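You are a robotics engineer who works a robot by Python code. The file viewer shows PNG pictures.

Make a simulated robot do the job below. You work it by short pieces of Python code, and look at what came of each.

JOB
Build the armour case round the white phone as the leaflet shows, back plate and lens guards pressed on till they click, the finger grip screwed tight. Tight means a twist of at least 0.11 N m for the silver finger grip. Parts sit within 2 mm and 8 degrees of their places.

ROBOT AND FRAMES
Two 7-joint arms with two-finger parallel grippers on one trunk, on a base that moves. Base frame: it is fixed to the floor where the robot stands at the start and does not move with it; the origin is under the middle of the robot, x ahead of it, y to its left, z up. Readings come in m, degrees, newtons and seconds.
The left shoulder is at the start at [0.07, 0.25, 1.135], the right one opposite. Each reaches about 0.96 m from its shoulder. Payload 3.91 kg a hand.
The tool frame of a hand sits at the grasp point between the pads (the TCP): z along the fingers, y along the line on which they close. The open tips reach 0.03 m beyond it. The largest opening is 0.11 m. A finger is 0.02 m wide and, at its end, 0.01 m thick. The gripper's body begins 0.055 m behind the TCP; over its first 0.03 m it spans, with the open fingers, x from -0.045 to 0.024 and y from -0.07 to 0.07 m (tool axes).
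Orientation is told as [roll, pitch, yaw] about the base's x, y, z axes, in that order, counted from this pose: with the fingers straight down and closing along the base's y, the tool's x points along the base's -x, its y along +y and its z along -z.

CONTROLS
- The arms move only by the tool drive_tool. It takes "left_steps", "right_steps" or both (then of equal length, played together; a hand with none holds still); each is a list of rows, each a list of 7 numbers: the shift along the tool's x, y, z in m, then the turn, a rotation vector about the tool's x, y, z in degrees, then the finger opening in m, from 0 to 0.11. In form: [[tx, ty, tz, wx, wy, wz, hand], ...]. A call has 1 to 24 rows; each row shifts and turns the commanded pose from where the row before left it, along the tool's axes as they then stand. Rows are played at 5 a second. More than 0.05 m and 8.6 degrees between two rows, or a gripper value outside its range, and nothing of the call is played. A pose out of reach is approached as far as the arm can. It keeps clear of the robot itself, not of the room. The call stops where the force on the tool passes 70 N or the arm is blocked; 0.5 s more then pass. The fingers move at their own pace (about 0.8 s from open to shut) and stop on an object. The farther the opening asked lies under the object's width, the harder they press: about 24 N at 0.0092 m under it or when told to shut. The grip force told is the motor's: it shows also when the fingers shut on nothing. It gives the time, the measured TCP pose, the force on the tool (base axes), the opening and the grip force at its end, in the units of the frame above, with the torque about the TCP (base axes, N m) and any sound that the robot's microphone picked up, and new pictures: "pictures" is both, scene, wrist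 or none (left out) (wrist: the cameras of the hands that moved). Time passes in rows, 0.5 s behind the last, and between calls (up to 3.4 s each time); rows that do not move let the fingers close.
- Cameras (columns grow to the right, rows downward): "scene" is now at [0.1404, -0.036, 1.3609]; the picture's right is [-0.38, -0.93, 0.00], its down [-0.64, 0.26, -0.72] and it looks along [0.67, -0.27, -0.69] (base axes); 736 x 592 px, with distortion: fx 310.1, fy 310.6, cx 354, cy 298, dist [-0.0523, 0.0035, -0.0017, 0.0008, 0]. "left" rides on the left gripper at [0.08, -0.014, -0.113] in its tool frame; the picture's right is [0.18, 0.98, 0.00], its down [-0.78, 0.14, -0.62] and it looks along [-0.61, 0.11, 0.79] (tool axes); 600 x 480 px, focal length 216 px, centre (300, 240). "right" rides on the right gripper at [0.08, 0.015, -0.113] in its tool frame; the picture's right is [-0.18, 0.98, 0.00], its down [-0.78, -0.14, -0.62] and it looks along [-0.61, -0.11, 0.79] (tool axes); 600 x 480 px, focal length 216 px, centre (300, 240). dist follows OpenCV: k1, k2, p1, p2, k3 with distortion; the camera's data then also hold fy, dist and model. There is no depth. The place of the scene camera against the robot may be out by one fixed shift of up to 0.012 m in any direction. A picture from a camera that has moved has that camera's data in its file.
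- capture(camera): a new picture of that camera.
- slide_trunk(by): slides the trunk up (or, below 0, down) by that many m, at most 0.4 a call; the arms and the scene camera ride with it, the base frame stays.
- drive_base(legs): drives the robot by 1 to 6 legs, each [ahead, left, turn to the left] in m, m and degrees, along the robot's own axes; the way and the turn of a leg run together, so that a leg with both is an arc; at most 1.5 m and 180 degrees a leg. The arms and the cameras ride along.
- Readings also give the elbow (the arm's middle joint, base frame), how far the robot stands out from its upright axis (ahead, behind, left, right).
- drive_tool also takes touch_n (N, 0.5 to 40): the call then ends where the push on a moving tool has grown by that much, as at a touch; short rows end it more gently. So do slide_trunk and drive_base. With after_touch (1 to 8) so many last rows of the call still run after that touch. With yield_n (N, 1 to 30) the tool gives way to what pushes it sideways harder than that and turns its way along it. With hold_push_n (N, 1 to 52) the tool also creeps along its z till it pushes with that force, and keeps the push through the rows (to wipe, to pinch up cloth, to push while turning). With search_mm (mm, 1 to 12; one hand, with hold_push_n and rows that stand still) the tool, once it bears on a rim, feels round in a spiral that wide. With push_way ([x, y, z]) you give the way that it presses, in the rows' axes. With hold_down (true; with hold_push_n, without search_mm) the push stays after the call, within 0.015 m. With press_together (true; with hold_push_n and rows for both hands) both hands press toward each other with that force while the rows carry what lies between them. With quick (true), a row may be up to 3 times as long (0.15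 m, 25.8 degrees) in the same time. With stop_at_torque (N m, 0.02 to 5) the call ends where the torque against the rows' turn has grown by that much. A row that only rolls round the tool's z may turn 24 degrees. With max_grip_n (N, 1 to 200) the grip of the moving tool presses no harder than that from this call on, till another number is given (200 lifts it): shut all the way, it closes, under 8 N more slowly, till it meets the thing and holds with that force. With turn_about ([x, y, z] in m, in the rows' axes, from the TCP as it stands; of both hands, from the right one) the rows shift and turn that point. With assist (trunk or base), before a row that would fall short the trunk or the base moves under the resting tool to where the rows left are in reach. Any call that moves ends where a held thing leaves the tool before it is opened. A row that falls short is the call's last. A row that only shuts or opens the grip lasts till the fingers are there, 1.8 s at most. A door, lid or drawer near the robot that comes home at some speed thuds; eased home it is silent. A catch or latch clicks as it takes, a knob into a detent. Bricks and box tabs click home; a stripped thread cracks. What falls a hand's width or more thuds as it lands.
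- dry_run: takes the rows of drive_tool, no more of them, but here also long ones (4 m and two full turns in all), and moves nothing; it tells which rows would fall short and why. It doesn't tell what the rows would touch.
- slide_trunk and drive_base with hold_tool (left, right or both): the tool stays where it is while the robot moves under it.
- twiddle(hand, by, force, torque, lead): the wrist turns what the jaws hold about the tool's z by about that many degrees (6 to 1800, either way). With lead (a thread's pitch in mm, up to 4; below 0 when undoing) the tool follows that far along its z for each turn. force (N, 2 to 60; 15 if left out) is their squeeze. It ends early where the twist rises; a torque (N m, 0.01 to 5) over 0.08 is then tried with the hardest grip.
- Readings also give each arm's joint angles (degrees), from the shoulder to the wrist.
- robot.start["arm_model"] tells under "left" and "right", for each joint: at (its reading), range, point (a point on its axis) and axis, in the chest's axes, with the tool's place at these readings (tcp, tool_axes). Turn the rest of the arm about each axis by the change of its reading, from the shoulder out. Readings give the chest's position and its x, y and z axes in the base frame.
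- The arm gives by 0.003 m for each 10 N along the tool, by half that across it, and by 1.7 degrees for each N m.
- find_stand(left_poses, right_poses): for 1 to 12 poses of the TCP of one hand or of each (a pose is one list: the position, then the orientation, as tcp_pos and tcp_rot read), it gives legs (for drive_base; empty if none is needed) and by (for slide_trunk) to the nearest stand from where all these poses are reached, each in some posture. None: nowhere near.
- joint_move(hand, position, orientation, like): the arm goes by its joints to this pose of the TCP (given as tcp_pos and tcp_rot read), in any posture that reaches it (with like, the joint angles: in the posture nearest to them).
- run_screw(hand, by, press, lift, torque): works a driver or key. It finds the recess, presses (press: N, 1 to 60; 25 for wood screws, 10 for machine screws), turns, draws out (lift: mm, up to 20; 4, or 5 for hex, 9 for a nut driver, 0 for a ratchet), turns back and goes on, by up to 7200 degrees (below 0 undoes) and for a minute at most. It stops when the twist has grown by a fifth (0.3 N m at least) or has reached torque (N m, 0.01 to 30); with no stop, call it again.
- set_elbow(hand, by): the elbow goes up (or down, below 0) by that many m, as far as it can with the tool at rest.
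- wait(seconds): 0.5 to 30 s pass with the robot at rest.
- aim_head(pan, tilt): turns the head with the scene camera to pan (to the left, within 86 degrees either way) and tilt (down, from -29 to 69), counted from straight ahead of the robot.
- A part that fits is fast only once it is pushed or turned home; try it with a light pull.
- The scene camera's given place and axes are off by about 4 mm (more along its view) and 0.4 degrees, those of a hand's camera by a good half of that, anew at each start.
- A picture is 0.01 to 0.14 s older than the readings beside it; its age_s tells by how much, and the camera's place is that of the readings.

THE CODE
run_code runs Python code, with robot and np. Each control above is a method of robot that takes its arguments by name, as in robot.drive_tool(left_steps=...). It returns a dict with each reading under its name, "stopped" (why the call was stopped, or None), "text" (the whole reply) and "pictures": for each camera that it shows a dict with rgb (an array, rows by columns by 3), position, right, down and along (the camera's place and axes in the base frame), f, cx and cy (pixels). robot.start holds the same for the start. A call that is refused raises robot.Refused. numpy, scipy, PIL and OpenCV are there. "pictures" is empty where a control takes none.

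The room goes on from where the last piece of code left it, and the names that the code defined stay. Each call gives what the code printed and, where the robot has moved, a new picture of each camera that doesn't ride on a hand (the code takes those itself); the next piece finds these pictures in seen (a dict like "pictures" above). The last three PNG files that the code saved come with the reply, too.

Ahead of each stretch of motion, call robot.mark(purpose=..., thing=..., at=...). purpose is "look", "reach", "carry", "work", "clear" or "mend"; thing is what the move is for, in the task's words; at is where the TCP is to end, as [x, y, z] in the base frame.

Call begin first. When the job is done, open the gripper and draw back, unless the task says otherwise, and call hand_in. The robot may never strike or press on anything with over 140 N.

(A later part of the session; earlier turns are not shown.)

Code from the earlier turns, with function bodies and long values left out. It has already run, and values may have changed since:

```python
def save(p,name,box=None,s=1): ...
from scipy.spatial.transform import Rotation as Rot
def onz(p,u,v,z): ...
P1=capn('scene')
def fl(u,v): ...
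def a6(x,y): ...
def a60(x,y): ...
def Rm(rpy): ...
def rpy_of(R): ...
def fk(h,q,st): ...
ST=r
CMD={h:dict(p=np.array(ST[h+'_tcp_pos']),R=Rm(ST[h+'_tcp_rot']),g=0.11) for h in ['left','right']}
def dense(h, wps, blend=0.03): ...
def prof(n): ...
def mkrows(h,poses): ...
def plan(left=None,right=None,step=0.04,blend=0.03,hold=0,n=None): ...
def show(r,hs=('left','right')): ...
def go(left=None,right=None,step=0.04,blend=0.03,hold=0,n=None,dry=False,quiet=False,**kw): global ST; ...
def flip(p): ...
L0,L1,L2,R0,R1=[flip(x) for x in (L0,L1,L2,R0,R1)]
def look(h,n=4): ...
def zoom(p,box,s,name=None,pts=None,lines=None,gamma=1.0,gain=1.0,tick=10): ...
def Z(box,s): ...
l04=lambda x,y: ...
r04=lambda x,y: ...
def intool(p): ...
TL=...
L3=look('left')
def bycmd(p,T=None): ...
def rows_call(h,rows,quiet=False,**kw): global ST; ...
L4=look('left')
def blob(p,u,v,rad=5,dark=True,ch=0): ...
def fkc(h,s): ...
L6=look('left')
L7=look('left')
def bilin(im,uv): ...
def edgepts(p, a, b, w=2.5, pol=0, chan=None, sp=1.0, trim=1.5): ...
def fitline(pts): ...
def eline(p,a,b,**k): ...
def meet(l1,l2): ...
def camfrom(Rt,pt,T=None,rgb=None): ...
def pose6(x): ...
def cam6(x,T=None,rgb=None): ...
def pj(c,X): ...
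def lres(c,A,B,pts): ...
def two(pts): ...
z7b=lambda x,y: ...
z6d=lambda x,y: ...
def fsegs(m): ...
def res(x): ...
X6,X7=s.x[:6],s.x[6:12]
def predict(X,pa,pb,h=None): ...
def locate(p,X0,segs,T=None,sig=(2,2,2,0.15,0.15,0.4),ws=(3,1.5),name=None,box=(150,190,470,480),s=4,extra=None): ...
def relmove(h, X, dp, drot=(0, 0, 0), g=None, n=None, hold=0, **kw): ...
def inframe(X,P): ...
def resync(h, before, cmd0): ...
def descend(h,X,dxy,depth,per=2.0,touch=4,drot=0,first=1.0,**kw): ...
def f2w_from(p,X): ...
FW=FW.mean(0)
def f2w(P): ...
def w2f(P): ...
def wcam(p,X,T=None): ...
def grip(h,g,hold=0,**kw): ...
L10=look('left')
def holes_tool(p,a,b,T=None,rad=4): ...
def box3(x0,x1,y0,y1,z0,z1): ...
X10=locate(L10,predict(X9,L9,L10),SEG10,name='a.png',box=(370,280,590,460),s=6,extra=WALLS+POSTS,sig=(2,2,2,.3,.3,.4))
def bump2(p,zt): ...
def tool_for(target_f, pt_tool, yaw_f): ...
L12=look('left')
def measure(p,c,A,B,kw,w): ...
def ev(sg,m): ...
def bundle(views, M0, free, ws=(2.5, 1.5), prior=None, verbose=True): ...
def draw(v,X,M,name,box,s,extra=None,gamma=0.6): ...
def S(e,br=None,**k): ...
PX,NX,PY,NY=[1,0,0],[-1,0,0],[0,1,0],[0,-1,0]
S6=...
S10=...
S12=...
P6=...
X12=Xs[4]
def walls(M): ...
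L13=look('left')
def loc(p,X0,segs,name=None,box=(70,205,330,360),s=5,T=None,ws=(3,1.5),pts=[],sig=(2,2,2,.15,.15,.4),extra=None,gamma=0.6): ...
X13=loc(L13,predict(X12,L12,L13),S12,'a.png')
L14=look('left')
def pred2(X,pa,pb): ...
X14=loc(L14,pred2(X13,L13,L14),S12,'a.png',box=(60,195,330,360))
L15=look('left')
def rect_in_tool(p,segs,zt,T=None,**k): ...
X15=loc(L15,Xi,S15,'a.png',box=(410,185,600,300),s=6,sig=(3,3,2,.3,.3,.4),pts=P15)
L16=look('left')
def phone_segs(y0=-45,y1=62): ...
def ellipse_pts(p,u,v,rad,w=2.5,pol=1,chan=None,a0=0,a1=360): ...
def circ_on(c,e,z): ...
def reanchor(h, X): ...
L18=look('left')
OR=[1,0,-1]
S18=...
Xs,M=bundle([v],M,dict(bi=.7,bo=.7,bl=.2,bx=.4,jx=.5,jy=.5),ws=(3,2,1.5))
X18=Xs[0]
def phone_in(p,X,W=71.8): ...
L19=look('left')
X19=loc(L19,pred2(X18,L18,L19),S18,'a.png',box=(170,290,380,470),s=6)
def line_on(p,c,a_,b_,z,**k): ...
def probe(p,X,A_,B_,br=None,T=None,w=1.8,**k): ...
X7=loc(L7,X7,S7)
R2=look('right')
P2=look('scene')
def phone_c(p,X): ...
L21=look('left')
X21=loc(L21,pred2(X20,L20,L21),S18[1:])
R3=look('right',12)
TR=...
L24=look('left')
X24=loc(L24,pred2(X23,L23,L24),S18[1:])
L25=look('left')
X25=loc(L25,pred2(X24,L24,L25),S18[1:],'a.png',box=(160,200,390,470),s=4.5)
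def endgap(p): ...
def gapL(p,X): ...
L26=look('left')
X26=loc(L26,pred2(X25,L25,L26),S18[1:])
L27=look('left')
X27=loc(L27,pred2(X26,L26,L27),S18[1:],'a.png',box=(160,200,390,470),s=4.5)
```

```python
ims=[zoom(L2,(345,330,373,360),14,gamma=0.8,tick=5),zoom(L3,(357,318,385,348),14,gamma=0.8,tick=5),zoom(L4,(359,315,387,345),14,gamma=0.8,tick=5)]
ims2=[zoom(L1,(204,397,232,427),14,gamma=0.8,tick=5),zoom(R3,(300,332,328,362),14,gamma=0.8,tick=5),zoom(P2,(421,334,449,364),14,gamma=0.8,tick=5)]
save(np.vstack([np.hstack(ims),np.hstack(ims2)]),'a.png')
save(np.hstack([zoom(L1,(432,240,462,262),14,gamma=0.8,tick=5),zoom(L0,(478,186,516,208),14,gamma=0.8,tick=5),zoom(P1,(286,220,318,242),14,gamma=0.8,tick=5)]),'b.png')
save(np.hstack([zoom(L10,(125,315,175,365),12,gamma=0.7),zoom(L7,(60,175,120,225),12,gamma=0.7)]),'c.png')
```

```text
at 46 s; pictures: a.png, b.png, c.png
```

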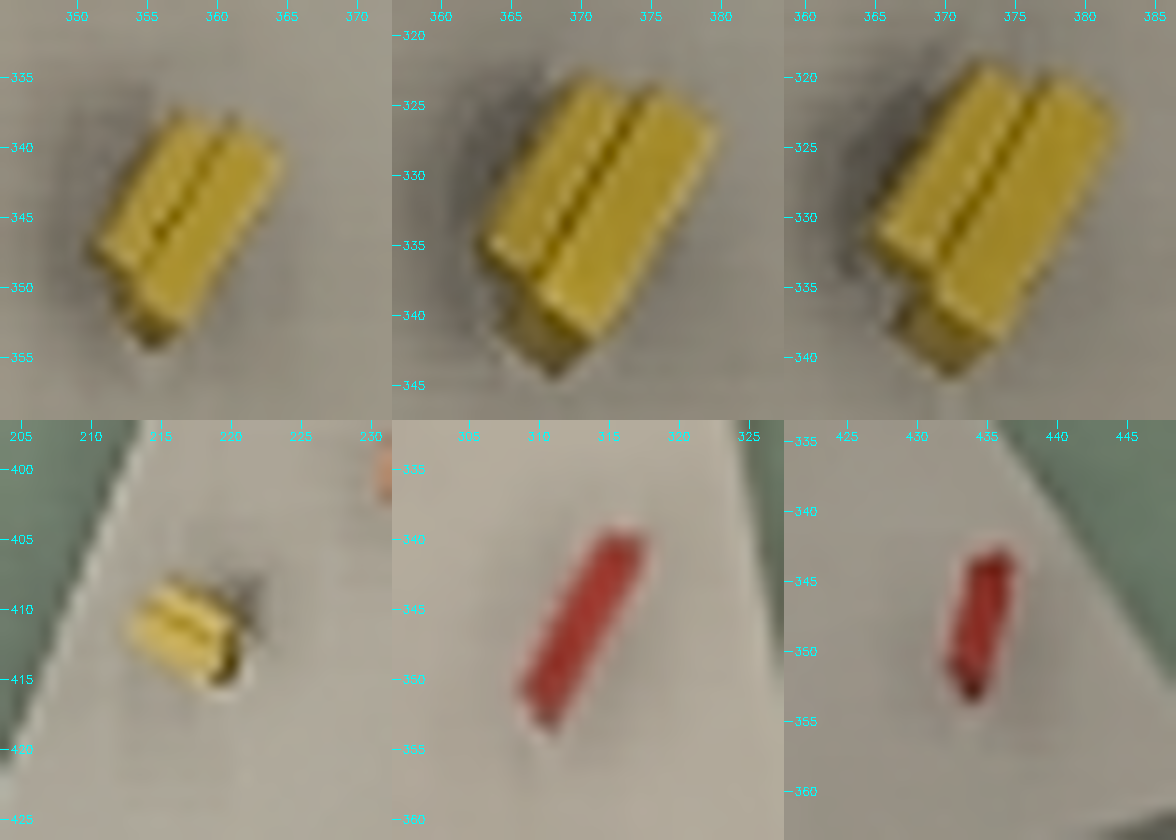

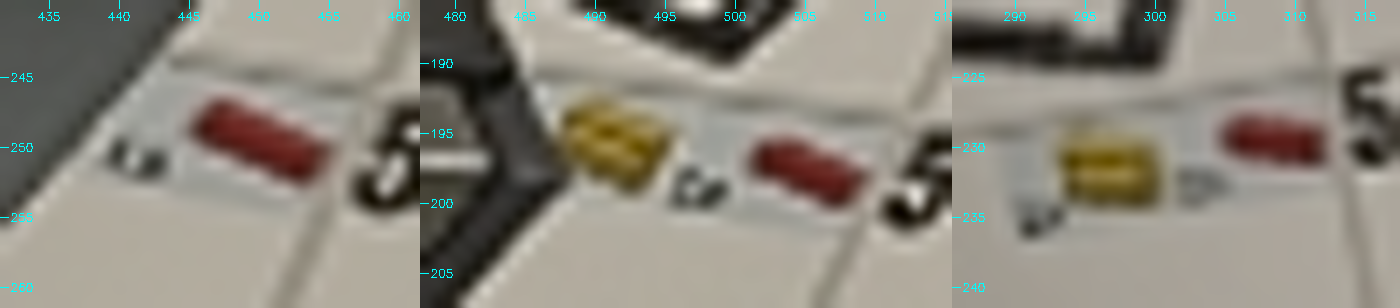

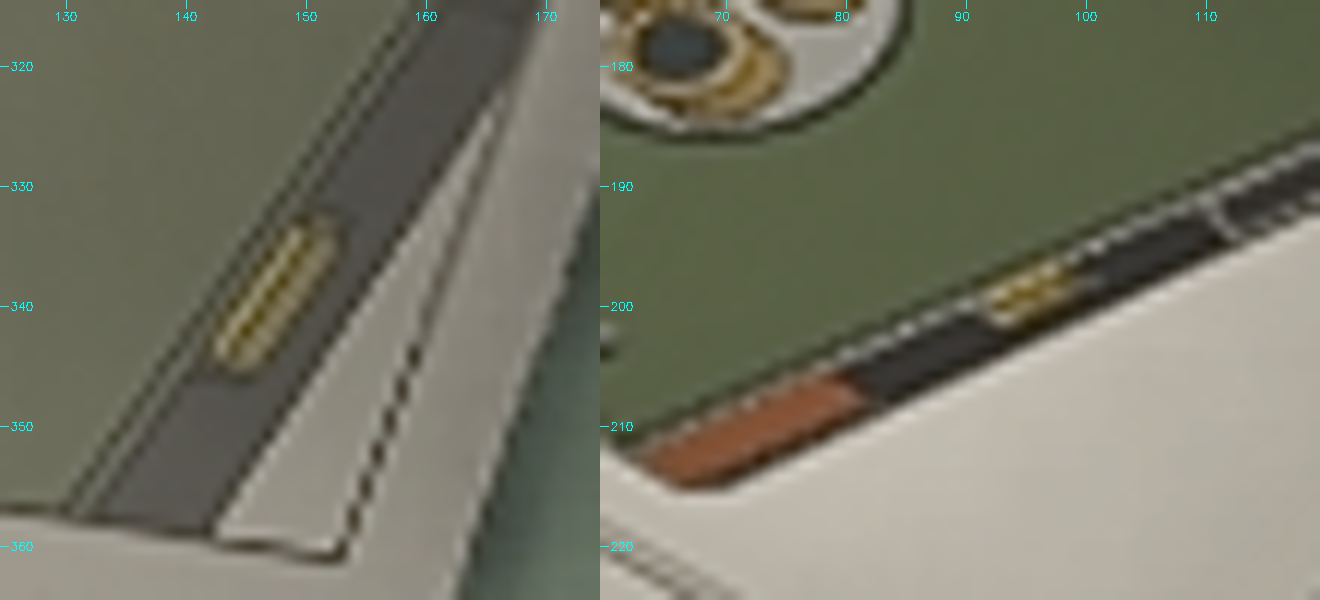

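```python
zy4=lambda x,y:Z((359,315),14)(x-784,y); zy3=lambda x,y:Z((357,318),14)(x-392,y)
for zy,mat,top,bot,nub in [(zy4,0.0325,[(1122,118),(1053,72),(930,295),(1000,343)],[(885,328),(952,380)],[(985,60),(872,237),(935,272)]),(zy3,0.0406,[(719,127),(650,85),(535,292),(598,340)],[(497,328),(553,379)],[(585,72),(482,242),(530,275)])]:
    print('bot',[(onz(TL,*zy(*q),mat)[:2]*1000).round(1) for q in bot])
    for h in (6,7,8): print(h,[(onz(TL,*zy(*q),mat-h/1000)[:2]*1000).round(1) for q in top],[(onz(TL,*zy(*q),mat-(h-1)/1000)[:2]*1000).round(1) for q in nub])
R4=Rm([0,0,-73.6]); p4=np.array([0.6915,0.0112,0.862])
Yw=np.array([p4+R4@onz(TL,*zy4(*q),0.025) for q in [(1122,118),(1053,72),(930,295),(1000,343)]]); print(Yw,Yw.mean(0)); d=Yw[0]+Yw[1]-Yw[2]-Yw[3]; print(np.degrees(np.arctan2(d[1],d[0])),np.linalg.norm(d)/2)
X10=Xs10=loc(L10,X10,S10)
def lips(lx,lz): return box3(lx,42.25,25.8,50.4,2.1,lz)+box3(-42.25,-lx,31.6,44.6,2.1,lz)
ims=[]
for p,X,bx in [(L10,X10,(495,322,535,362)),(L7,X7,(175,420,215,460)),(L27,X27,(330,312,370,352))]:
    ims.append(np.vstack([zoom(p,bx,11,gamma=0.45,tick=5),draw(dict(p=p),X,M,None,bx,11,extra=lips(41.1,4.6),gamma=0.45)]))
save(np.hstack(ims),'a.png')
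```

```text
bot [array([ 38.1, -49.3]), array([ 39.8, -52.2])]
6 [array([ 28.9, -58.5]), array([ 27.4, -55.5]), array([ 38.1, -49.8]), array([ 39.6, -52.7])] [array([ 27. , -52.7]), array([ 35.8, -47.6]), array([ 36.8, -50.3])]
7 [array([ 29.3, -58.2]), array([ 27.8, -55.2]), array([ 38.4, -49.5]), array([ 39.8, -52.5])] [array([ 27.4, -52.5]), array([ 36.1, -47.3]), array([ 37.1, -50. ])]
8 [array([ 29.6, -57.8]), array([ 28.1, -54.9]), array([ 38.7, -49.3]), array([ 40.1, -52.2])] [array([ 27.8, -52.2]), array([ 36.4, -47.1]), array([ 37.4, -49.8])]
bot [array([ 37.8, -50.1]), array([ 39.6, -52.7])]
6 [array([ 28.7, -59.1]), array([ 27.3, -56. ]), array([ 37.6, -50.5]), array([ 39.2, -53.2])] [array([ 26.9, -53.2]), array([ 35.6, -48.3]), array([ 36.6, -50.5])]
7 [array([ 29. , -58.8]), array([ 27.6, -55.7]), array([ 37.9, -50.2]), array([ 39.5, -53. ])] [array([ 27.2, -52.9]), array([ 35.9, -48.1]), array([ 36.9, -50.2])]
8 [array([ 29.4, -58.5]), array([ 28. , -55.4]), array([ 38.2, -50. ]), array([ 39.8, -52.7])] [array([ 27.6, -52.7]), array([ 36.2, -47.8]), array([ 37.2, -50. ])]
[[0.6275 0.0231 0.837 ]
 [0.6308 0.0225 0.837 ]
 [0.6332 0.0342 0.837 ]
 [0.63   0.0348 0.837 ]] [0.6304 0.0286 0.837 ]
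-101.73839905209432 0.011988331131254193
[ 106.05   -7.41   52.87    0.4     0.02 -100.2 ] was [ 105.74   -7.76   52.27    0.41    0.12 -100.29]
{}
at 46 s; pictures: a.png
```

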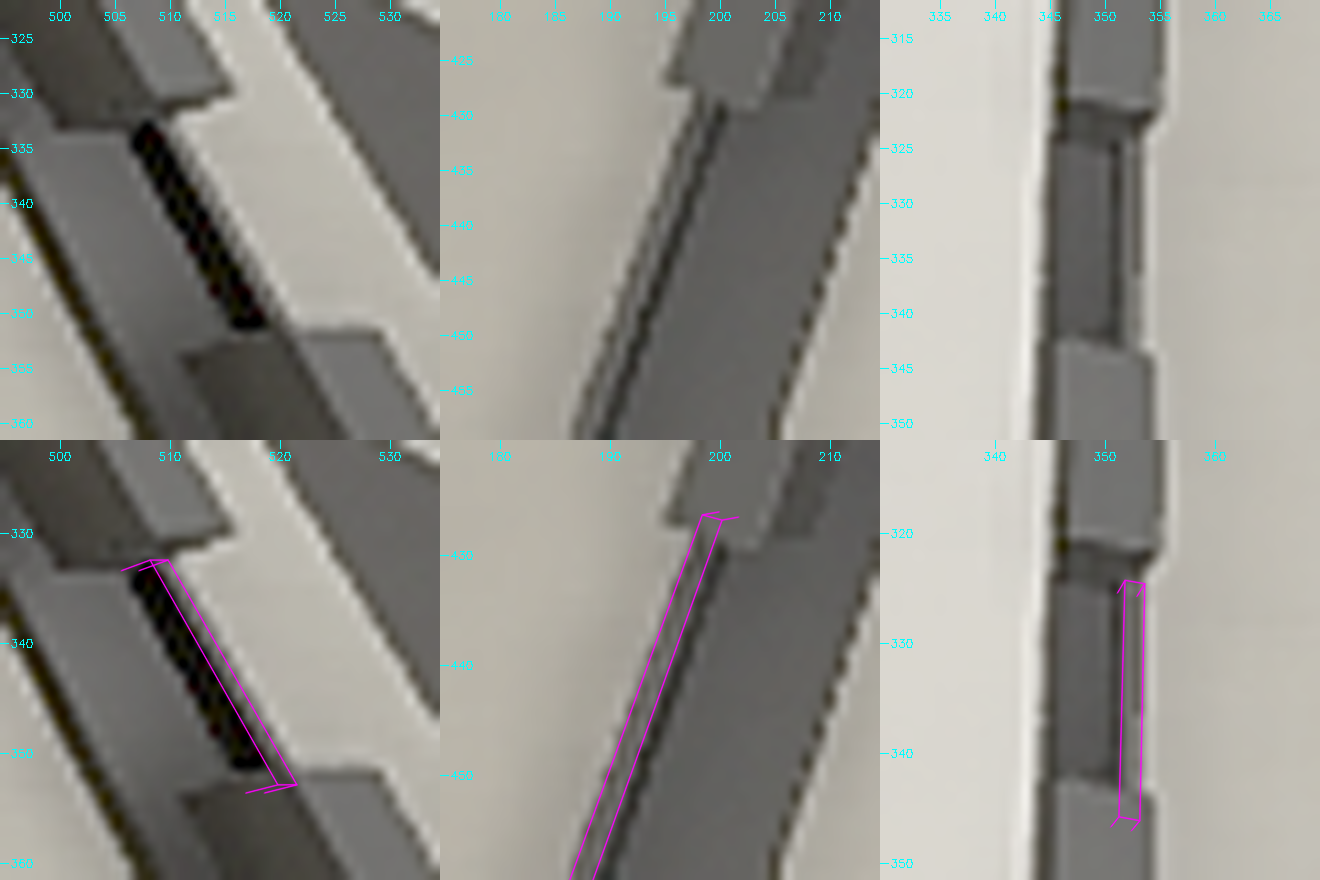

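```python
robot.mark(purpose='clear',thing='white phone',at=[0.645,-0.237,0.89])
grip('left',0.086,quiet=True)
robot.mark(purpose='reach',thing='yellow button',at=[0.630,0.029,0.867])
p0=CMD['left']['p']
r=go(left=[([p0[0],p0[1],0.9],None,0.086),([0.6295,0.0290,0.879],[0,0,-191.7],0.026)],blend=0.015)
L28=look('left')
_=zoom(L28,(0,170,600,480),2.3,'a.png',gamma=0.8,tick=20)
_=zoom(L28,(255,235,345,315),10,'b.png',gamma=0.8,tick=5)
```

```text
t 50.2 stopped: None
left [0.6298, 0.029, 0.8777] [0.0, 0.1, 168.5] F [0.0, -0.4, -0.5] M [0.01, 0.03, 0.0] gap 0.0275 grip 0.0 | cmd [0.6295 0.029  0.879 ]
  > left joints allow a turn about the tool's z of: [50.0, -290.0]
at 50 s; pictures: scene, a.png, b.png
```

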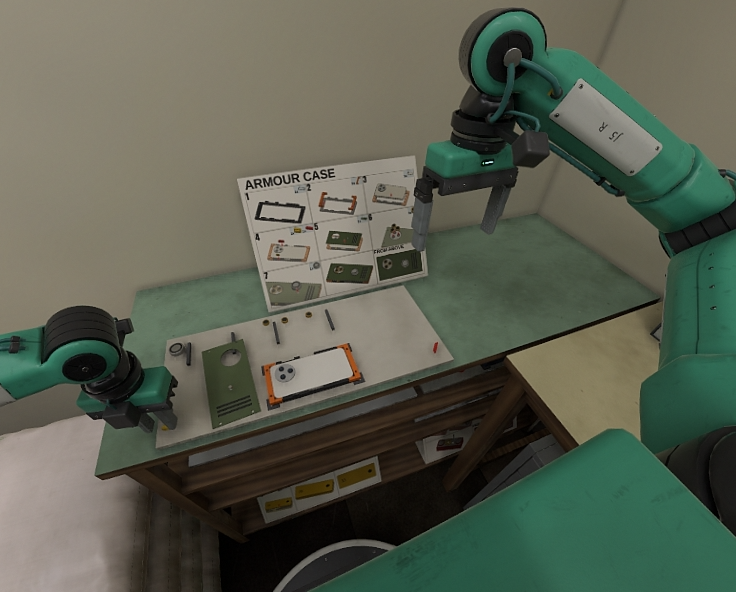

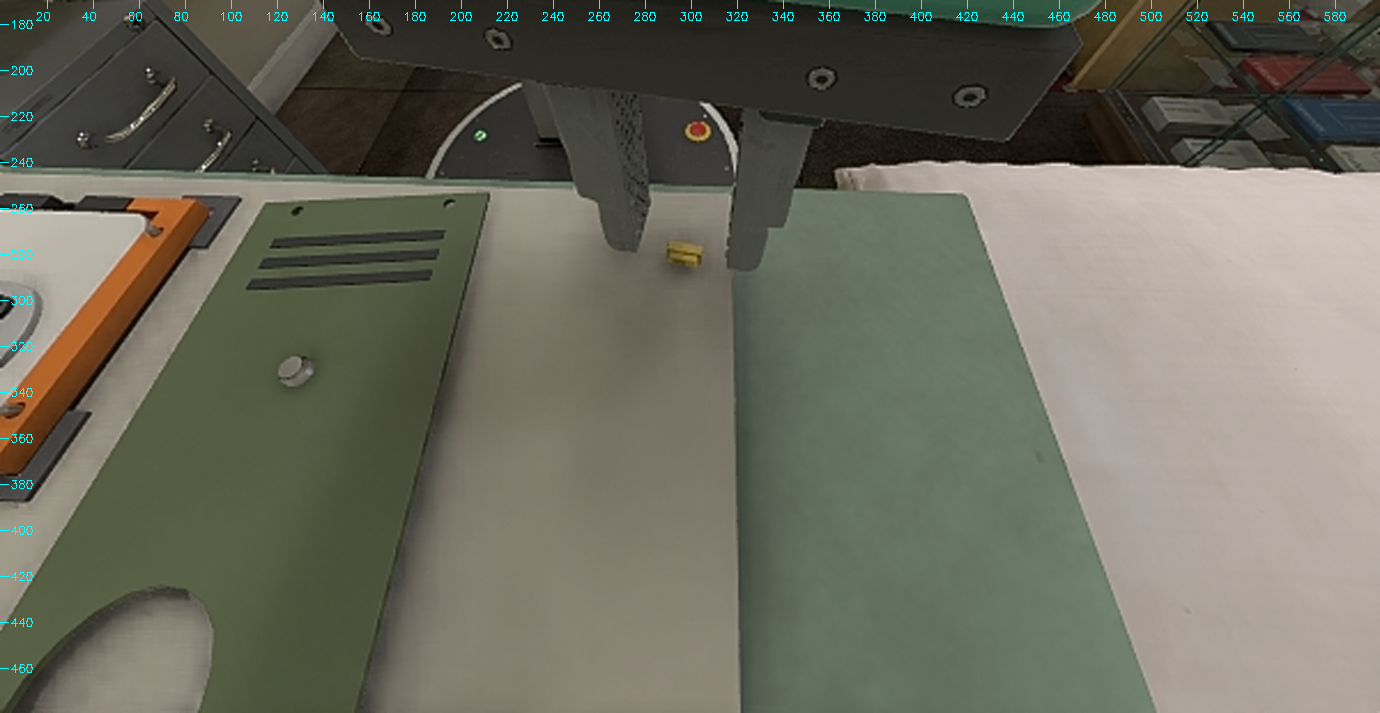

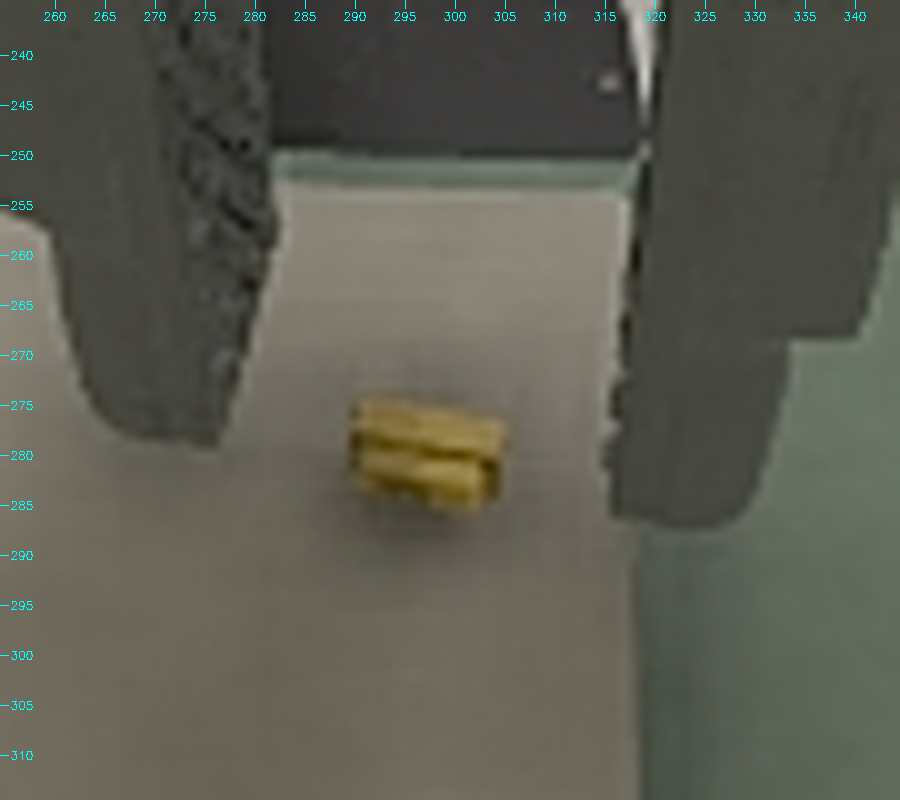

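```python
def PL(m,u,v,w=0):
    R=Rot.from_euler('xyz',[m['qr'],-m['qs'],m['qa']],degrees=True).as_matrix(); return R@np.array([u,v,w],float)+[m['qx'],m['qy'],m['qz']]
def ev(sg,m): return eval(sg[0],{'np':np,'Q':lambda u,v,w=0:PL(m,u,v,w)},m)
z12=Z((60,190),3); z28=Z((0,170),2.3)
c12=cam6(X12)
hA=blob(L12,*z12(854,184),3,ch=1); hB=blob(L12,*z12(1035,196),3,ch=1)
print(onz(c12,*hA,0.002),onz(c12,*hB,0.002),onz(c12,*z12(1077,190),0.002),onz(c12,*z12(808,172),0.002),onz(c12,*z12(811,860),0.008))
def reading_X(p,ang=(0.2,0.2)):
    s=p['st']; h=p['hand']; R=Rm(s[h+'_tcp_rot']); T=TL if h=='left' else TR
    pw=(np.array(s[h+'_tcp_pos'])+p['position']-R@T['position'])/2
    yaw=s[h+'_tcp_rot'][2]-FW[3]-0.15
    off=Rm([0,0,yaw])@np.array([1.0,-1.5,0])-Rm([0,0,-90])@np.array([1.0,-1.5,0])
    return np.r_[w2f(pw)+off,ang,yaw]
for p,X in [(L7,X7),(L10,X10),(L12,X12),(L13,X13),(L14,X14),(L15,X15),(L18,X18),(L19,X19),(L27,X27)]: print(((reading_X(p)-X+180)%360-180).round(2))
X28=reading_X(L28); print(X28)
_=zoom(L12,(320,235,480,480),4,'a.png',gamma=0.7)
_=zoom(L28,(0,240,230,480),4,'b.png',gamma=0.7)
_=zoom(L6,(20,360,380,480),4,'c.png',gamma=0.7)
```

```text
[-0.0431  0.1188  0.002 ] [-0.0489  0.1756  0.002 ] [-0.0532  0.1891  0.002 ] [-0.0452  0.1038  0.002 ] [0.107 0.118 0.008]
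[-0.44  0.73 -0.52 -0.16  0.12 -0.21]
[-1.05  0.27 -0.53 -0.2   0.18  0.03]
[-0.47  0.04 -0.29  0.08 -0.01  0.03]
[-1.17 -0.15 -0.81  0.03  0.14  0.04]
[-0.69 -0.54 -0.42 -0.11 -0.18 -0.13]
[-0.27  4.2  -0.59  0.19 -0.18  0.03]
[ 0.16 -0.29 -0.11 -0.15  0.12  0.06]
[ 0.79  0.77  0.77 -0.03  0.01  0.08]
[ 0.18  0.37 -0.6  -0.4   0.11  0.2 ]
[-30.0638 264.7817  47.6369   0.2      0.2    171.8279]
at 50 s; pictures: a.png, b.png, c.png
```

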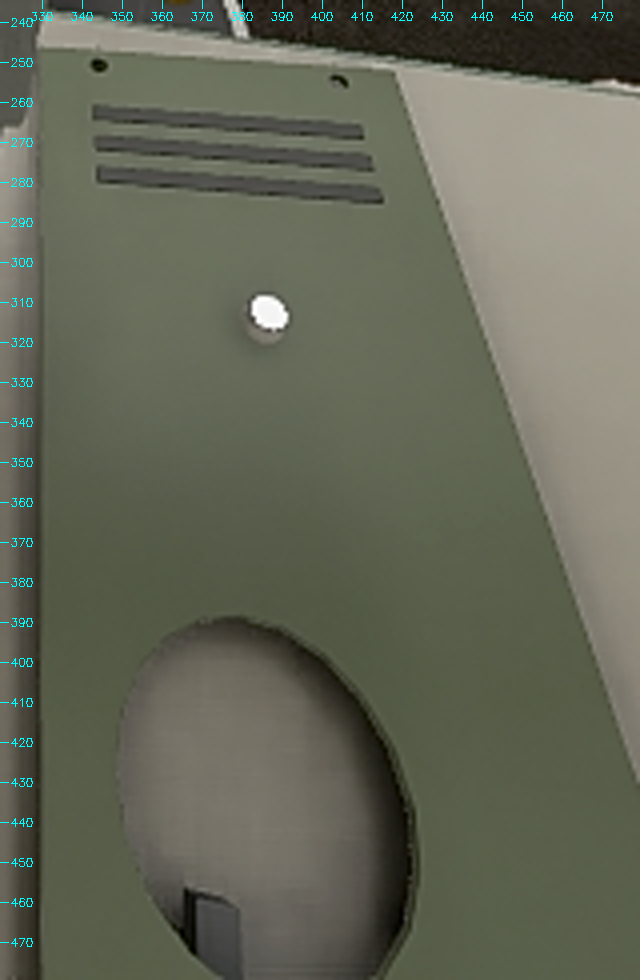

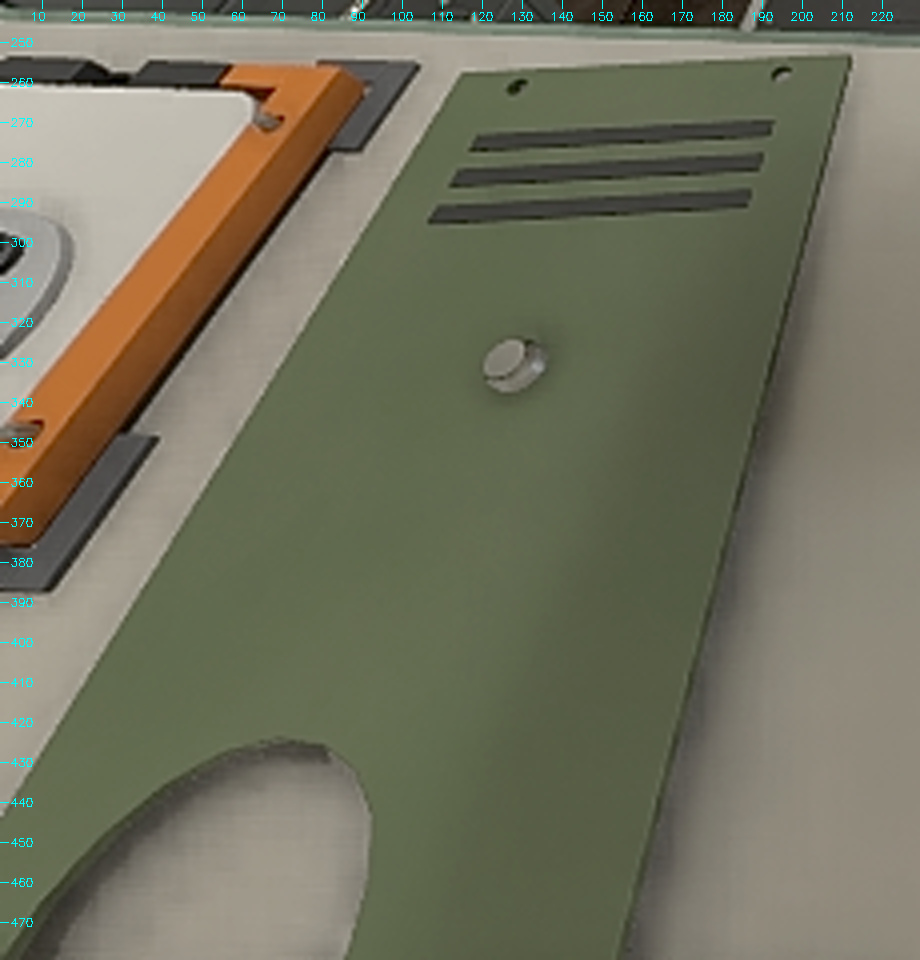

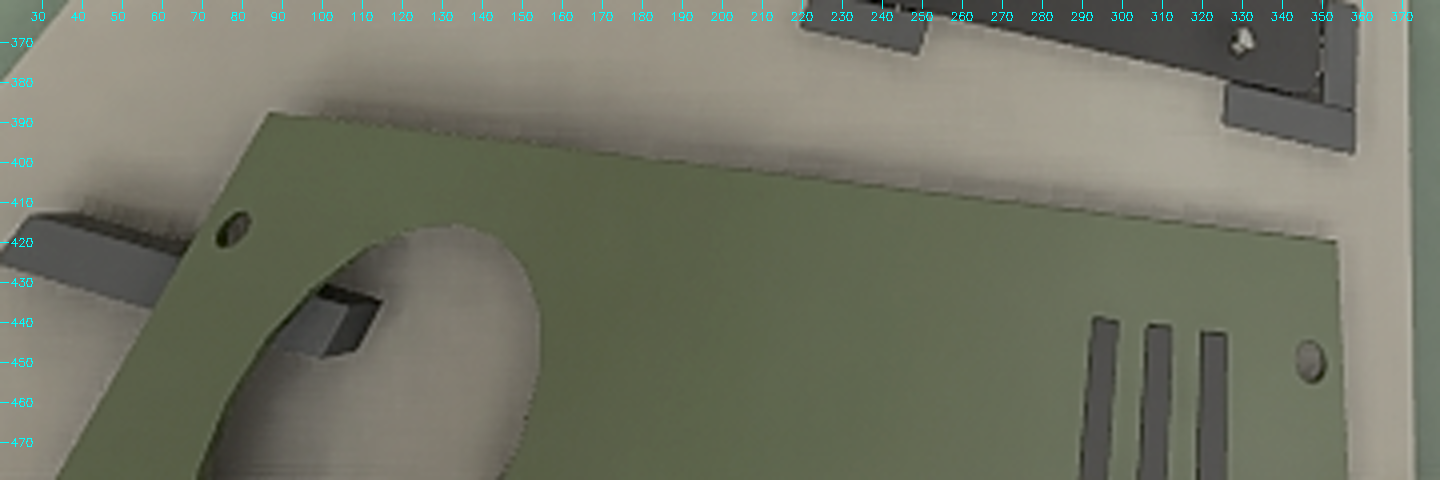

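```python
M.update(qx=36,qy=154.5,qz=5,qa=5.3,qs=2.5,qr=0,ql=85.4,qw=42.25,qt=1.5,su=-25,sv=0,sh=4,ph=80.75)
za_=Z((320,235),4); zb_=Z((0,240),4); zc_=Z((20,360),4)
P6q=[('Q(ql,-qw)',zc_(269,112),.4),('Q(-ql,-qw)',zc_(1336,240),.4),('Q(ph,-28.2)',zc_(232,229),.4),('Q(-ph,-28.2)',zc_(1311,361),.4)]
P12q=[('Q(-ql,qw)',za_(393,71),.4),('Q(-ph,-28.2)',za_(98,65),.4),('Q(-ph,28.2)',za_(338,82),.4),('Q(su,sv,sh)',za_(269,313),.3)]
P28q=[('Q(-ql,qw)',zb_(851,54),.4),('Q(-ql,-qw)',zb_(461,73),.4),('Q(-ph,-28.2)',zb_(517,86),.4),('Q(-ph,28.2)',zb_(782,73),.4),('Q(su,sv,sh)',zb_(505,358),.3),('[28.2,py+1,hp-0.5]',zb_(2,432),1.0),('[-28.2,py+1,hp-0.5]',zb_(260,118),.6)]
GR=[-0.5,0,1.5]
def Sq(e,br,**k): return S(e,br,**k)
S6q=[S('Q(-83,-qw),Q(83,-qw)',NY),S('Q(ql,-40),Q(ql,-30)',PX),S('Q(ql,-17),Q(ql,-3)',PX),S('Q(-ql,-40),Q(-ql,-16)',NX)]
S12q=[S('Q(-83,qw),Q(55,qw)',PY),S('Q(-ql,-38),Q(-ql,40)',NX),S('Q(-75,-qw,-qt),Q(0,-qw,-qt)',NY,sig=.3)]
S28q=[S('Q(-83,-qw),Q(30,-qw)',NY),S('Q(-ql,-40),Q(-ql,40)',NX),S('Q(-83,qw,-qt),Q(0,qw,-qt)',PY,sig=.3),S('[28,ky,0],[47,ky,0]',PY),S('[-28,ky3,0],[-47,ky3,0]',PY),S('[-kx,74,kh],[-kx,91,kh]',NX)]
Xs,M=bundle([dict(p=L6,X=X6,pts=P6+P6q,sig=(.5,.5,.5,.1,.1,.1)),dict(p=L12,X=X12,pts=P12q,sig=(.5,.5,.5,.1,.1,.1)),dict(p=L28,X=X28,pts=P28q,sig=(2,2,1,.2,.2,.3))],M,dict(qx=5,qy=5,qz=5,qa=3,qs=3,qr=3,ql=1,su=10,sv=10,sh=3,ph=1),ws=(1,))
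Vq=[dict(p=L6,X=X6,segs=S6+S6q,pts=P6+P6q),dict(p=L12,X=X12,segs=S12+S12q,pts=P12q),dict(p=L13,X=X13,segs=S12+S12q),dict(p=L28,X=Xs[2],segs=S28q,pts=P28q,sig=(2,2,2,.2,.2,.3))]
Xs,M=bundle(Vq,M,dict(qx=5,qy=5,qz=5,qa=3,qs=3,qr=3,ql=1,qw=.5,qt=.5,su=10,sv=10,sh=3,ph=1),ws=(2.5,1.5))
X28=Xs[3]
zy=Z((255,235),10)
for h_ in (7,): 
    print([(onz(TL,*zy(*q),(X28[2]-h_)/1000)[:2]*1000).round(1) for q in [(356,396),(510,423),(506,454),(350,428)]])
```

```text
[  3.08  24.82  65.38   0.38   0.09 -89.42] was [  3.14  24.46  64.29   0.38   0.06 -89.41]
[  1.94  82.84  59.7    0.14   0.21 180.03] was [  2.19  83.13  59.82   0.12   0.21 180.  ]
[-29.48 266.32  46.88   0.13   0.12 171.83] was [-30.06 264.78  47.64   0.2    0.2  171.83]
{'qx': (34.76, 0.65), 'qy': (153.9, 0.21), 'qz': (7.21, 0.88), 'qa': (5.31, 0.1), 'qs': (3.67, 0.61), 'qr': (0.23, 0.39), 'ql': (85.37, 0.58), 'su': (-20.31, 0.7), 'sv': (0.09, 0.3), 'sh': (4.27, 0.78), 'ph': (80.93, 0.59)}
pts [-1.1  0.2  0.6  0.3 -0.3 -0.6  0.6 -0.  -0.3 -0.8  0.3 -0.5 -0.5  1.   0.4 -1.6 -0.3  0.2 -0.2  0.6 -0.1  0.  -0.   0.5  0.1 -0.1  0.4  0.  -0.   0.1  0.
  0.6 -0.4 -0.1  0.  -0.5  0.2 -0.2 -0.4  0.1 -0.2  0.3 -0.1 -0.   0.1  0.4  1.  -0.3  0.2 -0.8]
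[  3.24  24.53  64.86   0.25   0.16 -89.42] was [  3.14  24.46  64.29   0.38   0.06 -89.41]
[  2.09  83.25  59.43   0.27   0.21 180.03] was [  2.19  83.13  59.82   0.12   0.21 180.  ]
[   0.38   82.22   48.87    0.25    0.13 -179.91] was [   0.47   82.15   49.08    0.17    0.06 -179.91]
[-28.9  266.85  47.53   0.1    0.3  171.72] was [-29.48 266.32  46.88   0.13   0.12 171.83]
{'qx': (35.49, 0.22), 'qy': (153.81, 0.12), 'qz': (6.0, 0.19), 'qa': (5.25, 0.05), 'qs': (2.89, 0.12), 'qr': (0.14, 0.18), 'ql': (86.17, 0.21), 'qw': (42.57, 0.1), 'qt': (1.35, 0.43), 'su': (-20.62, 0.34), 'sv': (0.24, 0.19), 'sh': (5.47, 0.31), 'ph': (81.48, 0.25)}
pts [-1.4 -0.4  0.9  0.1 -0.7 -0.9  0.1  0.  -0.8 -0.6  0.6 -0.3 -0.2  1.3  0.8 -1.  -0.8  0.8 -0.   1.4  0.2 -1.8  0.9 -0.2  0.6 -1.   0.2  1.   0.3 -0.9 -0.7
  0.  -0.9 -0.6 -0.  -0.7  0.5 -0.7 -1.  -0.4 -0.2  0.4 -0.7  0.1  0.1  0.6  2.2 -0.7  0.7 -0.8]
[array([-2.3,  8.1]), array([-2.1, -4.5]), array([ 0.7, -4.6]), array([0.6, 7.9])]
at 50 s; pictures: none, as the robot has not moved
```

```python
for p in [L1,L2,L3,L15,L16,L10,L28]:
    g=(p['st'] or robot.start)['left_finger_gap']*1000; out=[]
    for sgn in (1,-1):
        yy=1.2+sgn*(g/2+0.5)
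        e=measure(p,TL,[-7,yy,30],[7,yy,30],dict(bright=[0,-sgn,0]),2.5)
        out.append(np.mean([onz(TL,*u,0.03) for u in e],0)[1]*1000 if len(e)>2 else np.nan)
    e=measure(p,TL,[9.8,1.2+g/2+2,30],[9.8,1.2+g/2+7,30],dict(bright=[1,0,0]),2.5)
    print(g,np.round(out,2),round(out[0]-out[1]-g,2),round(np.mean(out),2),np.mean([onz(TL,*u,0.03) for u in e],0)[0]*1000 if len(e)>2 else None)
```

```text
110.10000000000001 [ 56.48 -54.33] 0.7 1.08 9.709016193235538
107.1 [ 55.12 -52.79] 0.81 1.16 9.634772994382791
102.0 [ 52.78 -49.8 ] 0.58 1.49 9.560719129600658
93.7 [ 48.46 -46.09] 0.84 1.18 9.380066760605372
85.4 [ 44.73 -42.2 ] 1.52 1.26 11.137476180630726
31.7 [ 17.61 -14.6 ] 0.5 1.5 9.660845238134382
27.5 [ 15.52 -12.34] 0.36 1.59 9.48527959100026
at 50 s; pictures: none, as the robot has not moved
```

```python
before=ST;c0=dict(CMD['left']);g=0.022
r=rows_call('left',[[-0.0008,0.0003,0.004,0,0,0.5,g],[0,0,0.004,0,0,0,g],[0,0,0.003,0,0,0,g],[0,0,0.002,0,0,0,g]]+[[0,0,0.001,0,0,0,g]]*10,touch_n=5)
if r['stopped']:
    c0['p']=c0['p']+c0['R']@[-0.0008,0.0003,0]; c0['R']=c0['R']@Rot.from_euler('z',0.5,degrees=True).as_matrix(); resync('left',before,c0); CMD['left']['g']=g
L29=look('left')
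X29=loc(L29,pred2(X28,L28,L29),S28q[:3]+S28q[4:],'a.png',box=(0,220,400,480),s=3,extra=[])
_=zoom(L29,(255,235,345,315),10,'b.png',gamma=0.8,tick=5)
```

```text
t 52.6 stopped: stopped in row 10 (left hand): the force on the tool changed by as much as was asked; the commanded pose now lies on the row's line, as far along as the tool got
left [0.6285, 0.0289, 0.8615] [-0.2, -0.1, 168.0] F [0.2, -0.2, 0.5] M [0.0, -0.02, 0.04] gap 0.0221 grip 0.0 | cmd [0.6295 0.029  0.879 ]
  > left joints allow a turn about the tool's z of: [50.0, -290.0]
  > stopped in row 10 (left hand): the force on the tool changed by as much as was asked; the commanded pose now lies on the row's line, as far along as the tool got
[-29.69 266.57  31.9    0.09   0.14 171.22] was [-30.14 266.55  31.63   0.12   0.11 171.26]
{}
at 53 s; pictures: scene, a.png, b.png
```

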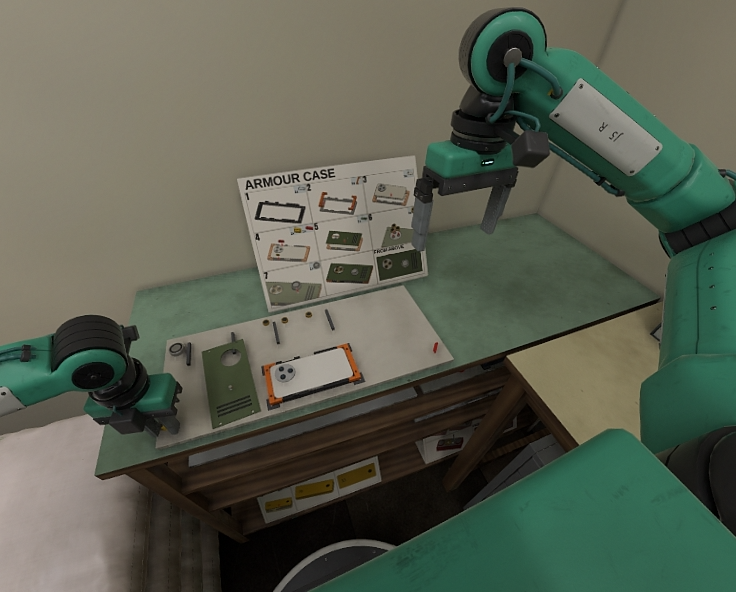

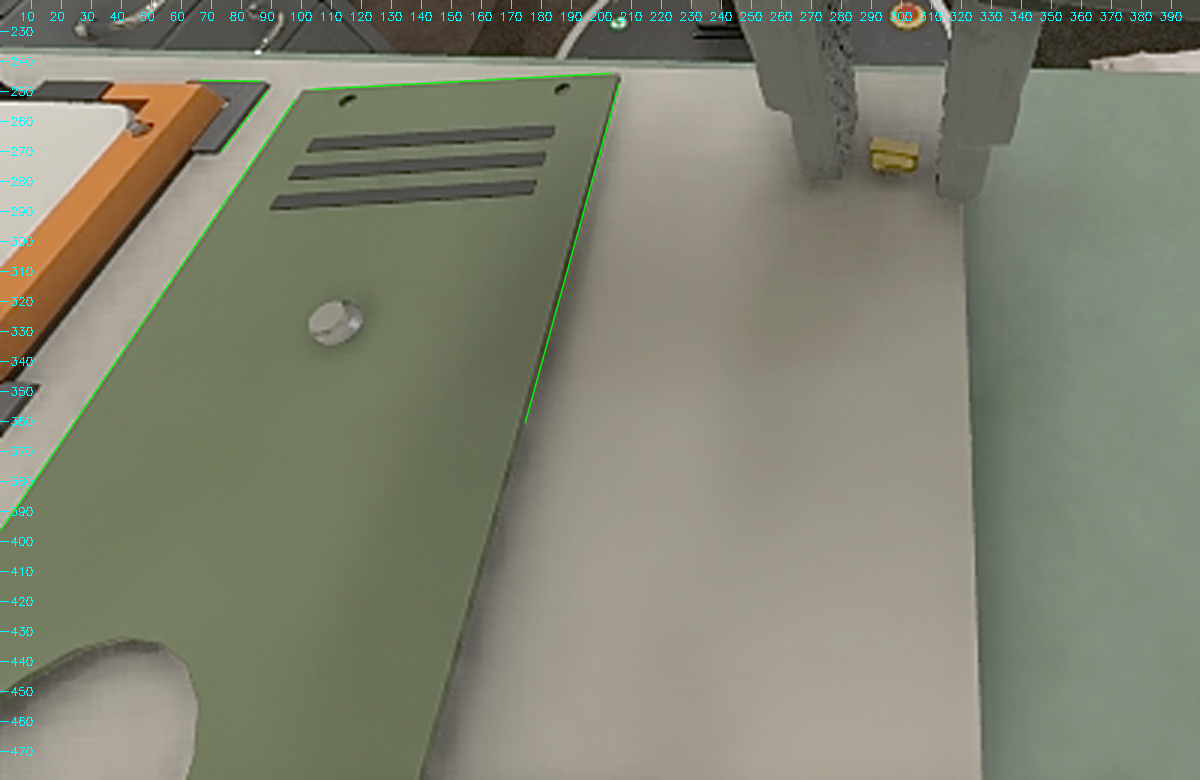

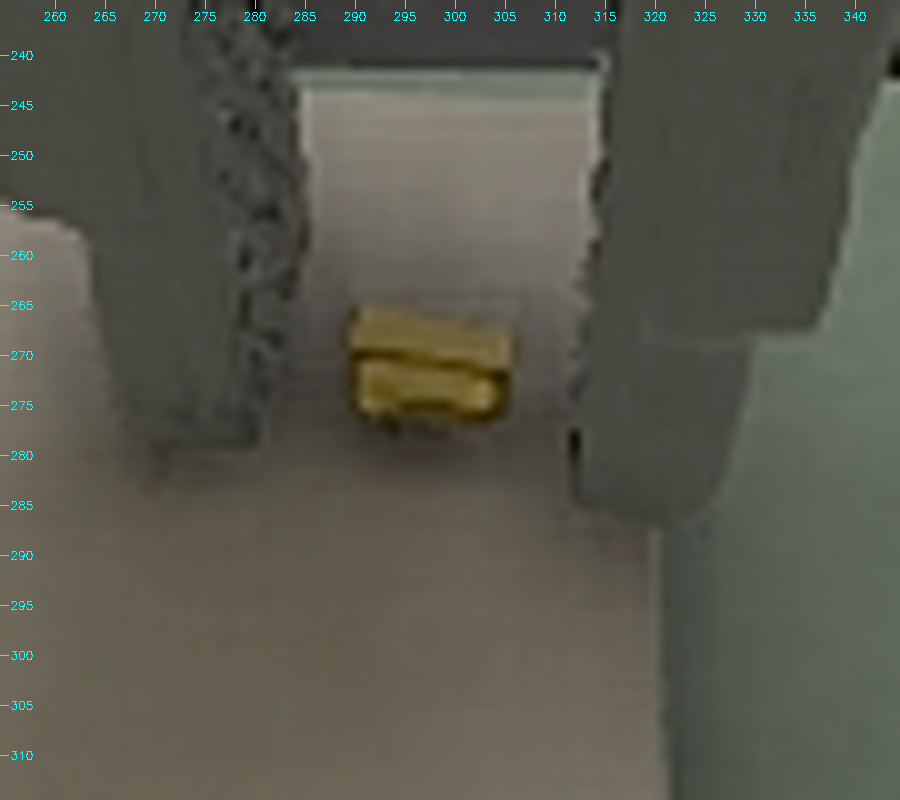

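```python
TIP=31.6
r=rows_call('left',[[0,0,-0.0039,0,0,0,0.022],[0,0,0,0,0,0,0.018],[0,0,0,0,0,0,0.0],[0,0,0,0,0,0,0.0]],max_grip_n=10)
L30=look('left')
X30=loc(L30,pred2(X29,L29,L30),S28q[:3]+S28q[4:])
_=zoom(L30,(270,250,325,295),16,'b.png',gamma=0.7,tick=5)
```

```text
t 54.1 stopped: None
left [0.626, 0.029, 0.8651] [0.0, 0.4, 168.0] F [0.4, 0.2, 1.6] M [0.01, -0.03, -0.03] gap 0.0114 grip 10.0 | cmd [0.6287 0.0289 0.8672]
  > left_mean force: [0.23, 0.1, 0.5]
  > right_mean force: [-0.07, 0.09, 0.03]
  > left joints allow a turn about the tool's z of: [50.0, -290.0]
[-30.95 266.67  35.2    0.09   0.62 171.31] was [-30.8  266.46  35.63   0.14   0.62 171.14]
{}
at 54 s; pictures: scene, b.png
```

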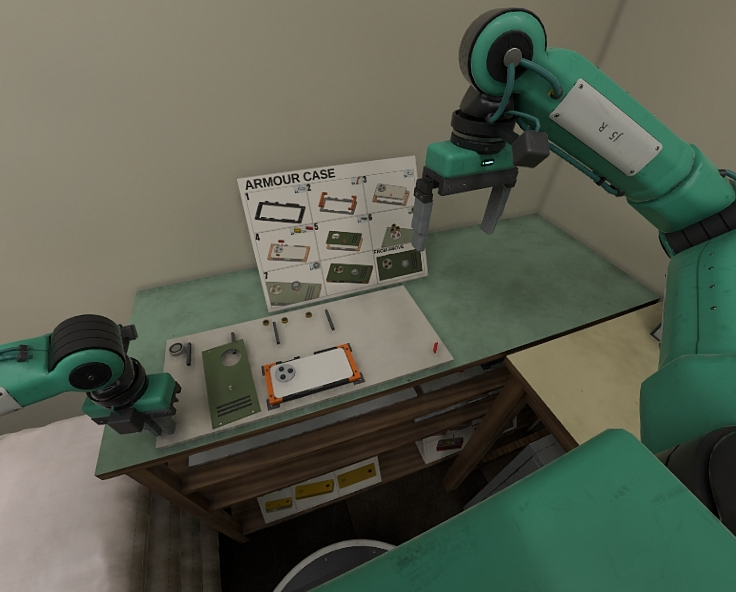

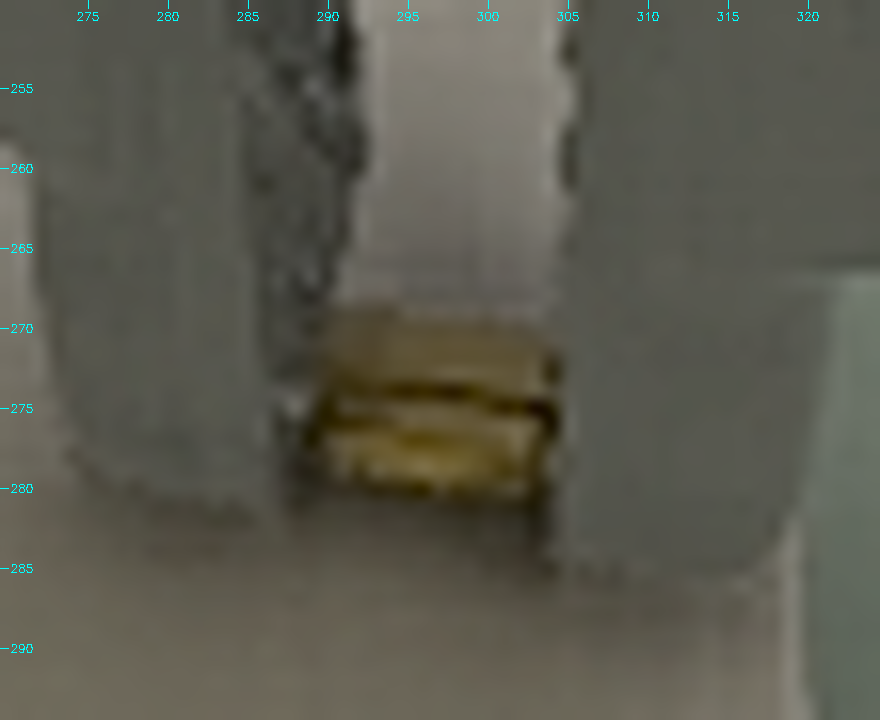

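```python
zg=Z((270,250),16)
YB=np.array([onz(TL,*zg(*q),0.0282) for q in [(440,313),(440,385)]]); print(YB*1000)
print([onz(TL,*zy(*q),0.0249)*1000 for q in [(430,316),(430,357)]])
YP=np.array([YB[:,0].mean(),0.0014,0.0282])
def world_for(Xf):
    # world TCP (as the readings give it) for a tool pose in frame axes
    off=Rm([0,0,Xf[5]])@np.array([1.0,-1.5,0])-Rm([0,0,-90])@np.array([1.0,-1.5,0])
    return f2w(np.array(Xf[:3])-off+[-0.3,0.3,-0.3]),[0,0,Xf[5]+FW[3]]
def tool_for(target_f,pt_tool,yaw_f):
    return world_for(np.r_[np.array(target_f,float)-Rm([0,0,yaw_f])@np.array(pt_tool)*1000,0,0,yaw_f])
pw_,rw=tool_for([-38.7,38.1,24],YP,0); print(pw_,rw)
CMD['left']['p'][2]=0.8657
robot.mark(purpose='carry',thing='yellow button',at=[float(pw_[0]),float(pw_[1]),0.873])
p0=CMD['left']['p'].copy(); pm=(p0+pw_)/2; pm[2]=0.9
wp=[([p0[0],p0[1],0.895],None),(pm,[0,0,-97]),(pw_,rw)]
go(left=wp,dry=True)
r=go(left=wp,blend=0.012,step=0.042)
L31=look('left')
_=zoom(L31,(170,190,520,330),4,'a.png',gamma=0.6)
_=zoom(L31,(265,245,335,300),14,'b.png',gamma=0.6,tick=5)
```

```text
[[-0.804   2.0653 28.2   ]
 [ 2.9519  1.3652 28.2   ]]
[array([-1.4425,  1.77  , 24.9   ]), array([ 1.97  ,  1.1391, 24.9   ])]
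[ 0.6103 -0.1948  0.8821] [0, 0, np.float64(-3.4778828658111784)]
26 every row is in reach
t 59.9 stopped: None
left [0.6084, -0.1952, 0.8841] [0.0, -0.1, -3.2] F [0.0, 0.5, -0.8] M [-0.04, -0.01, 0.02] gap 0.0114 grip 10.2 | cmd [ 0.6103 -0.1948  0.8821]
  > left joints allow a turn about the tool's z of: [260.0, -80.0]
at 60 s; pictures: scene, a.png, b.png
```

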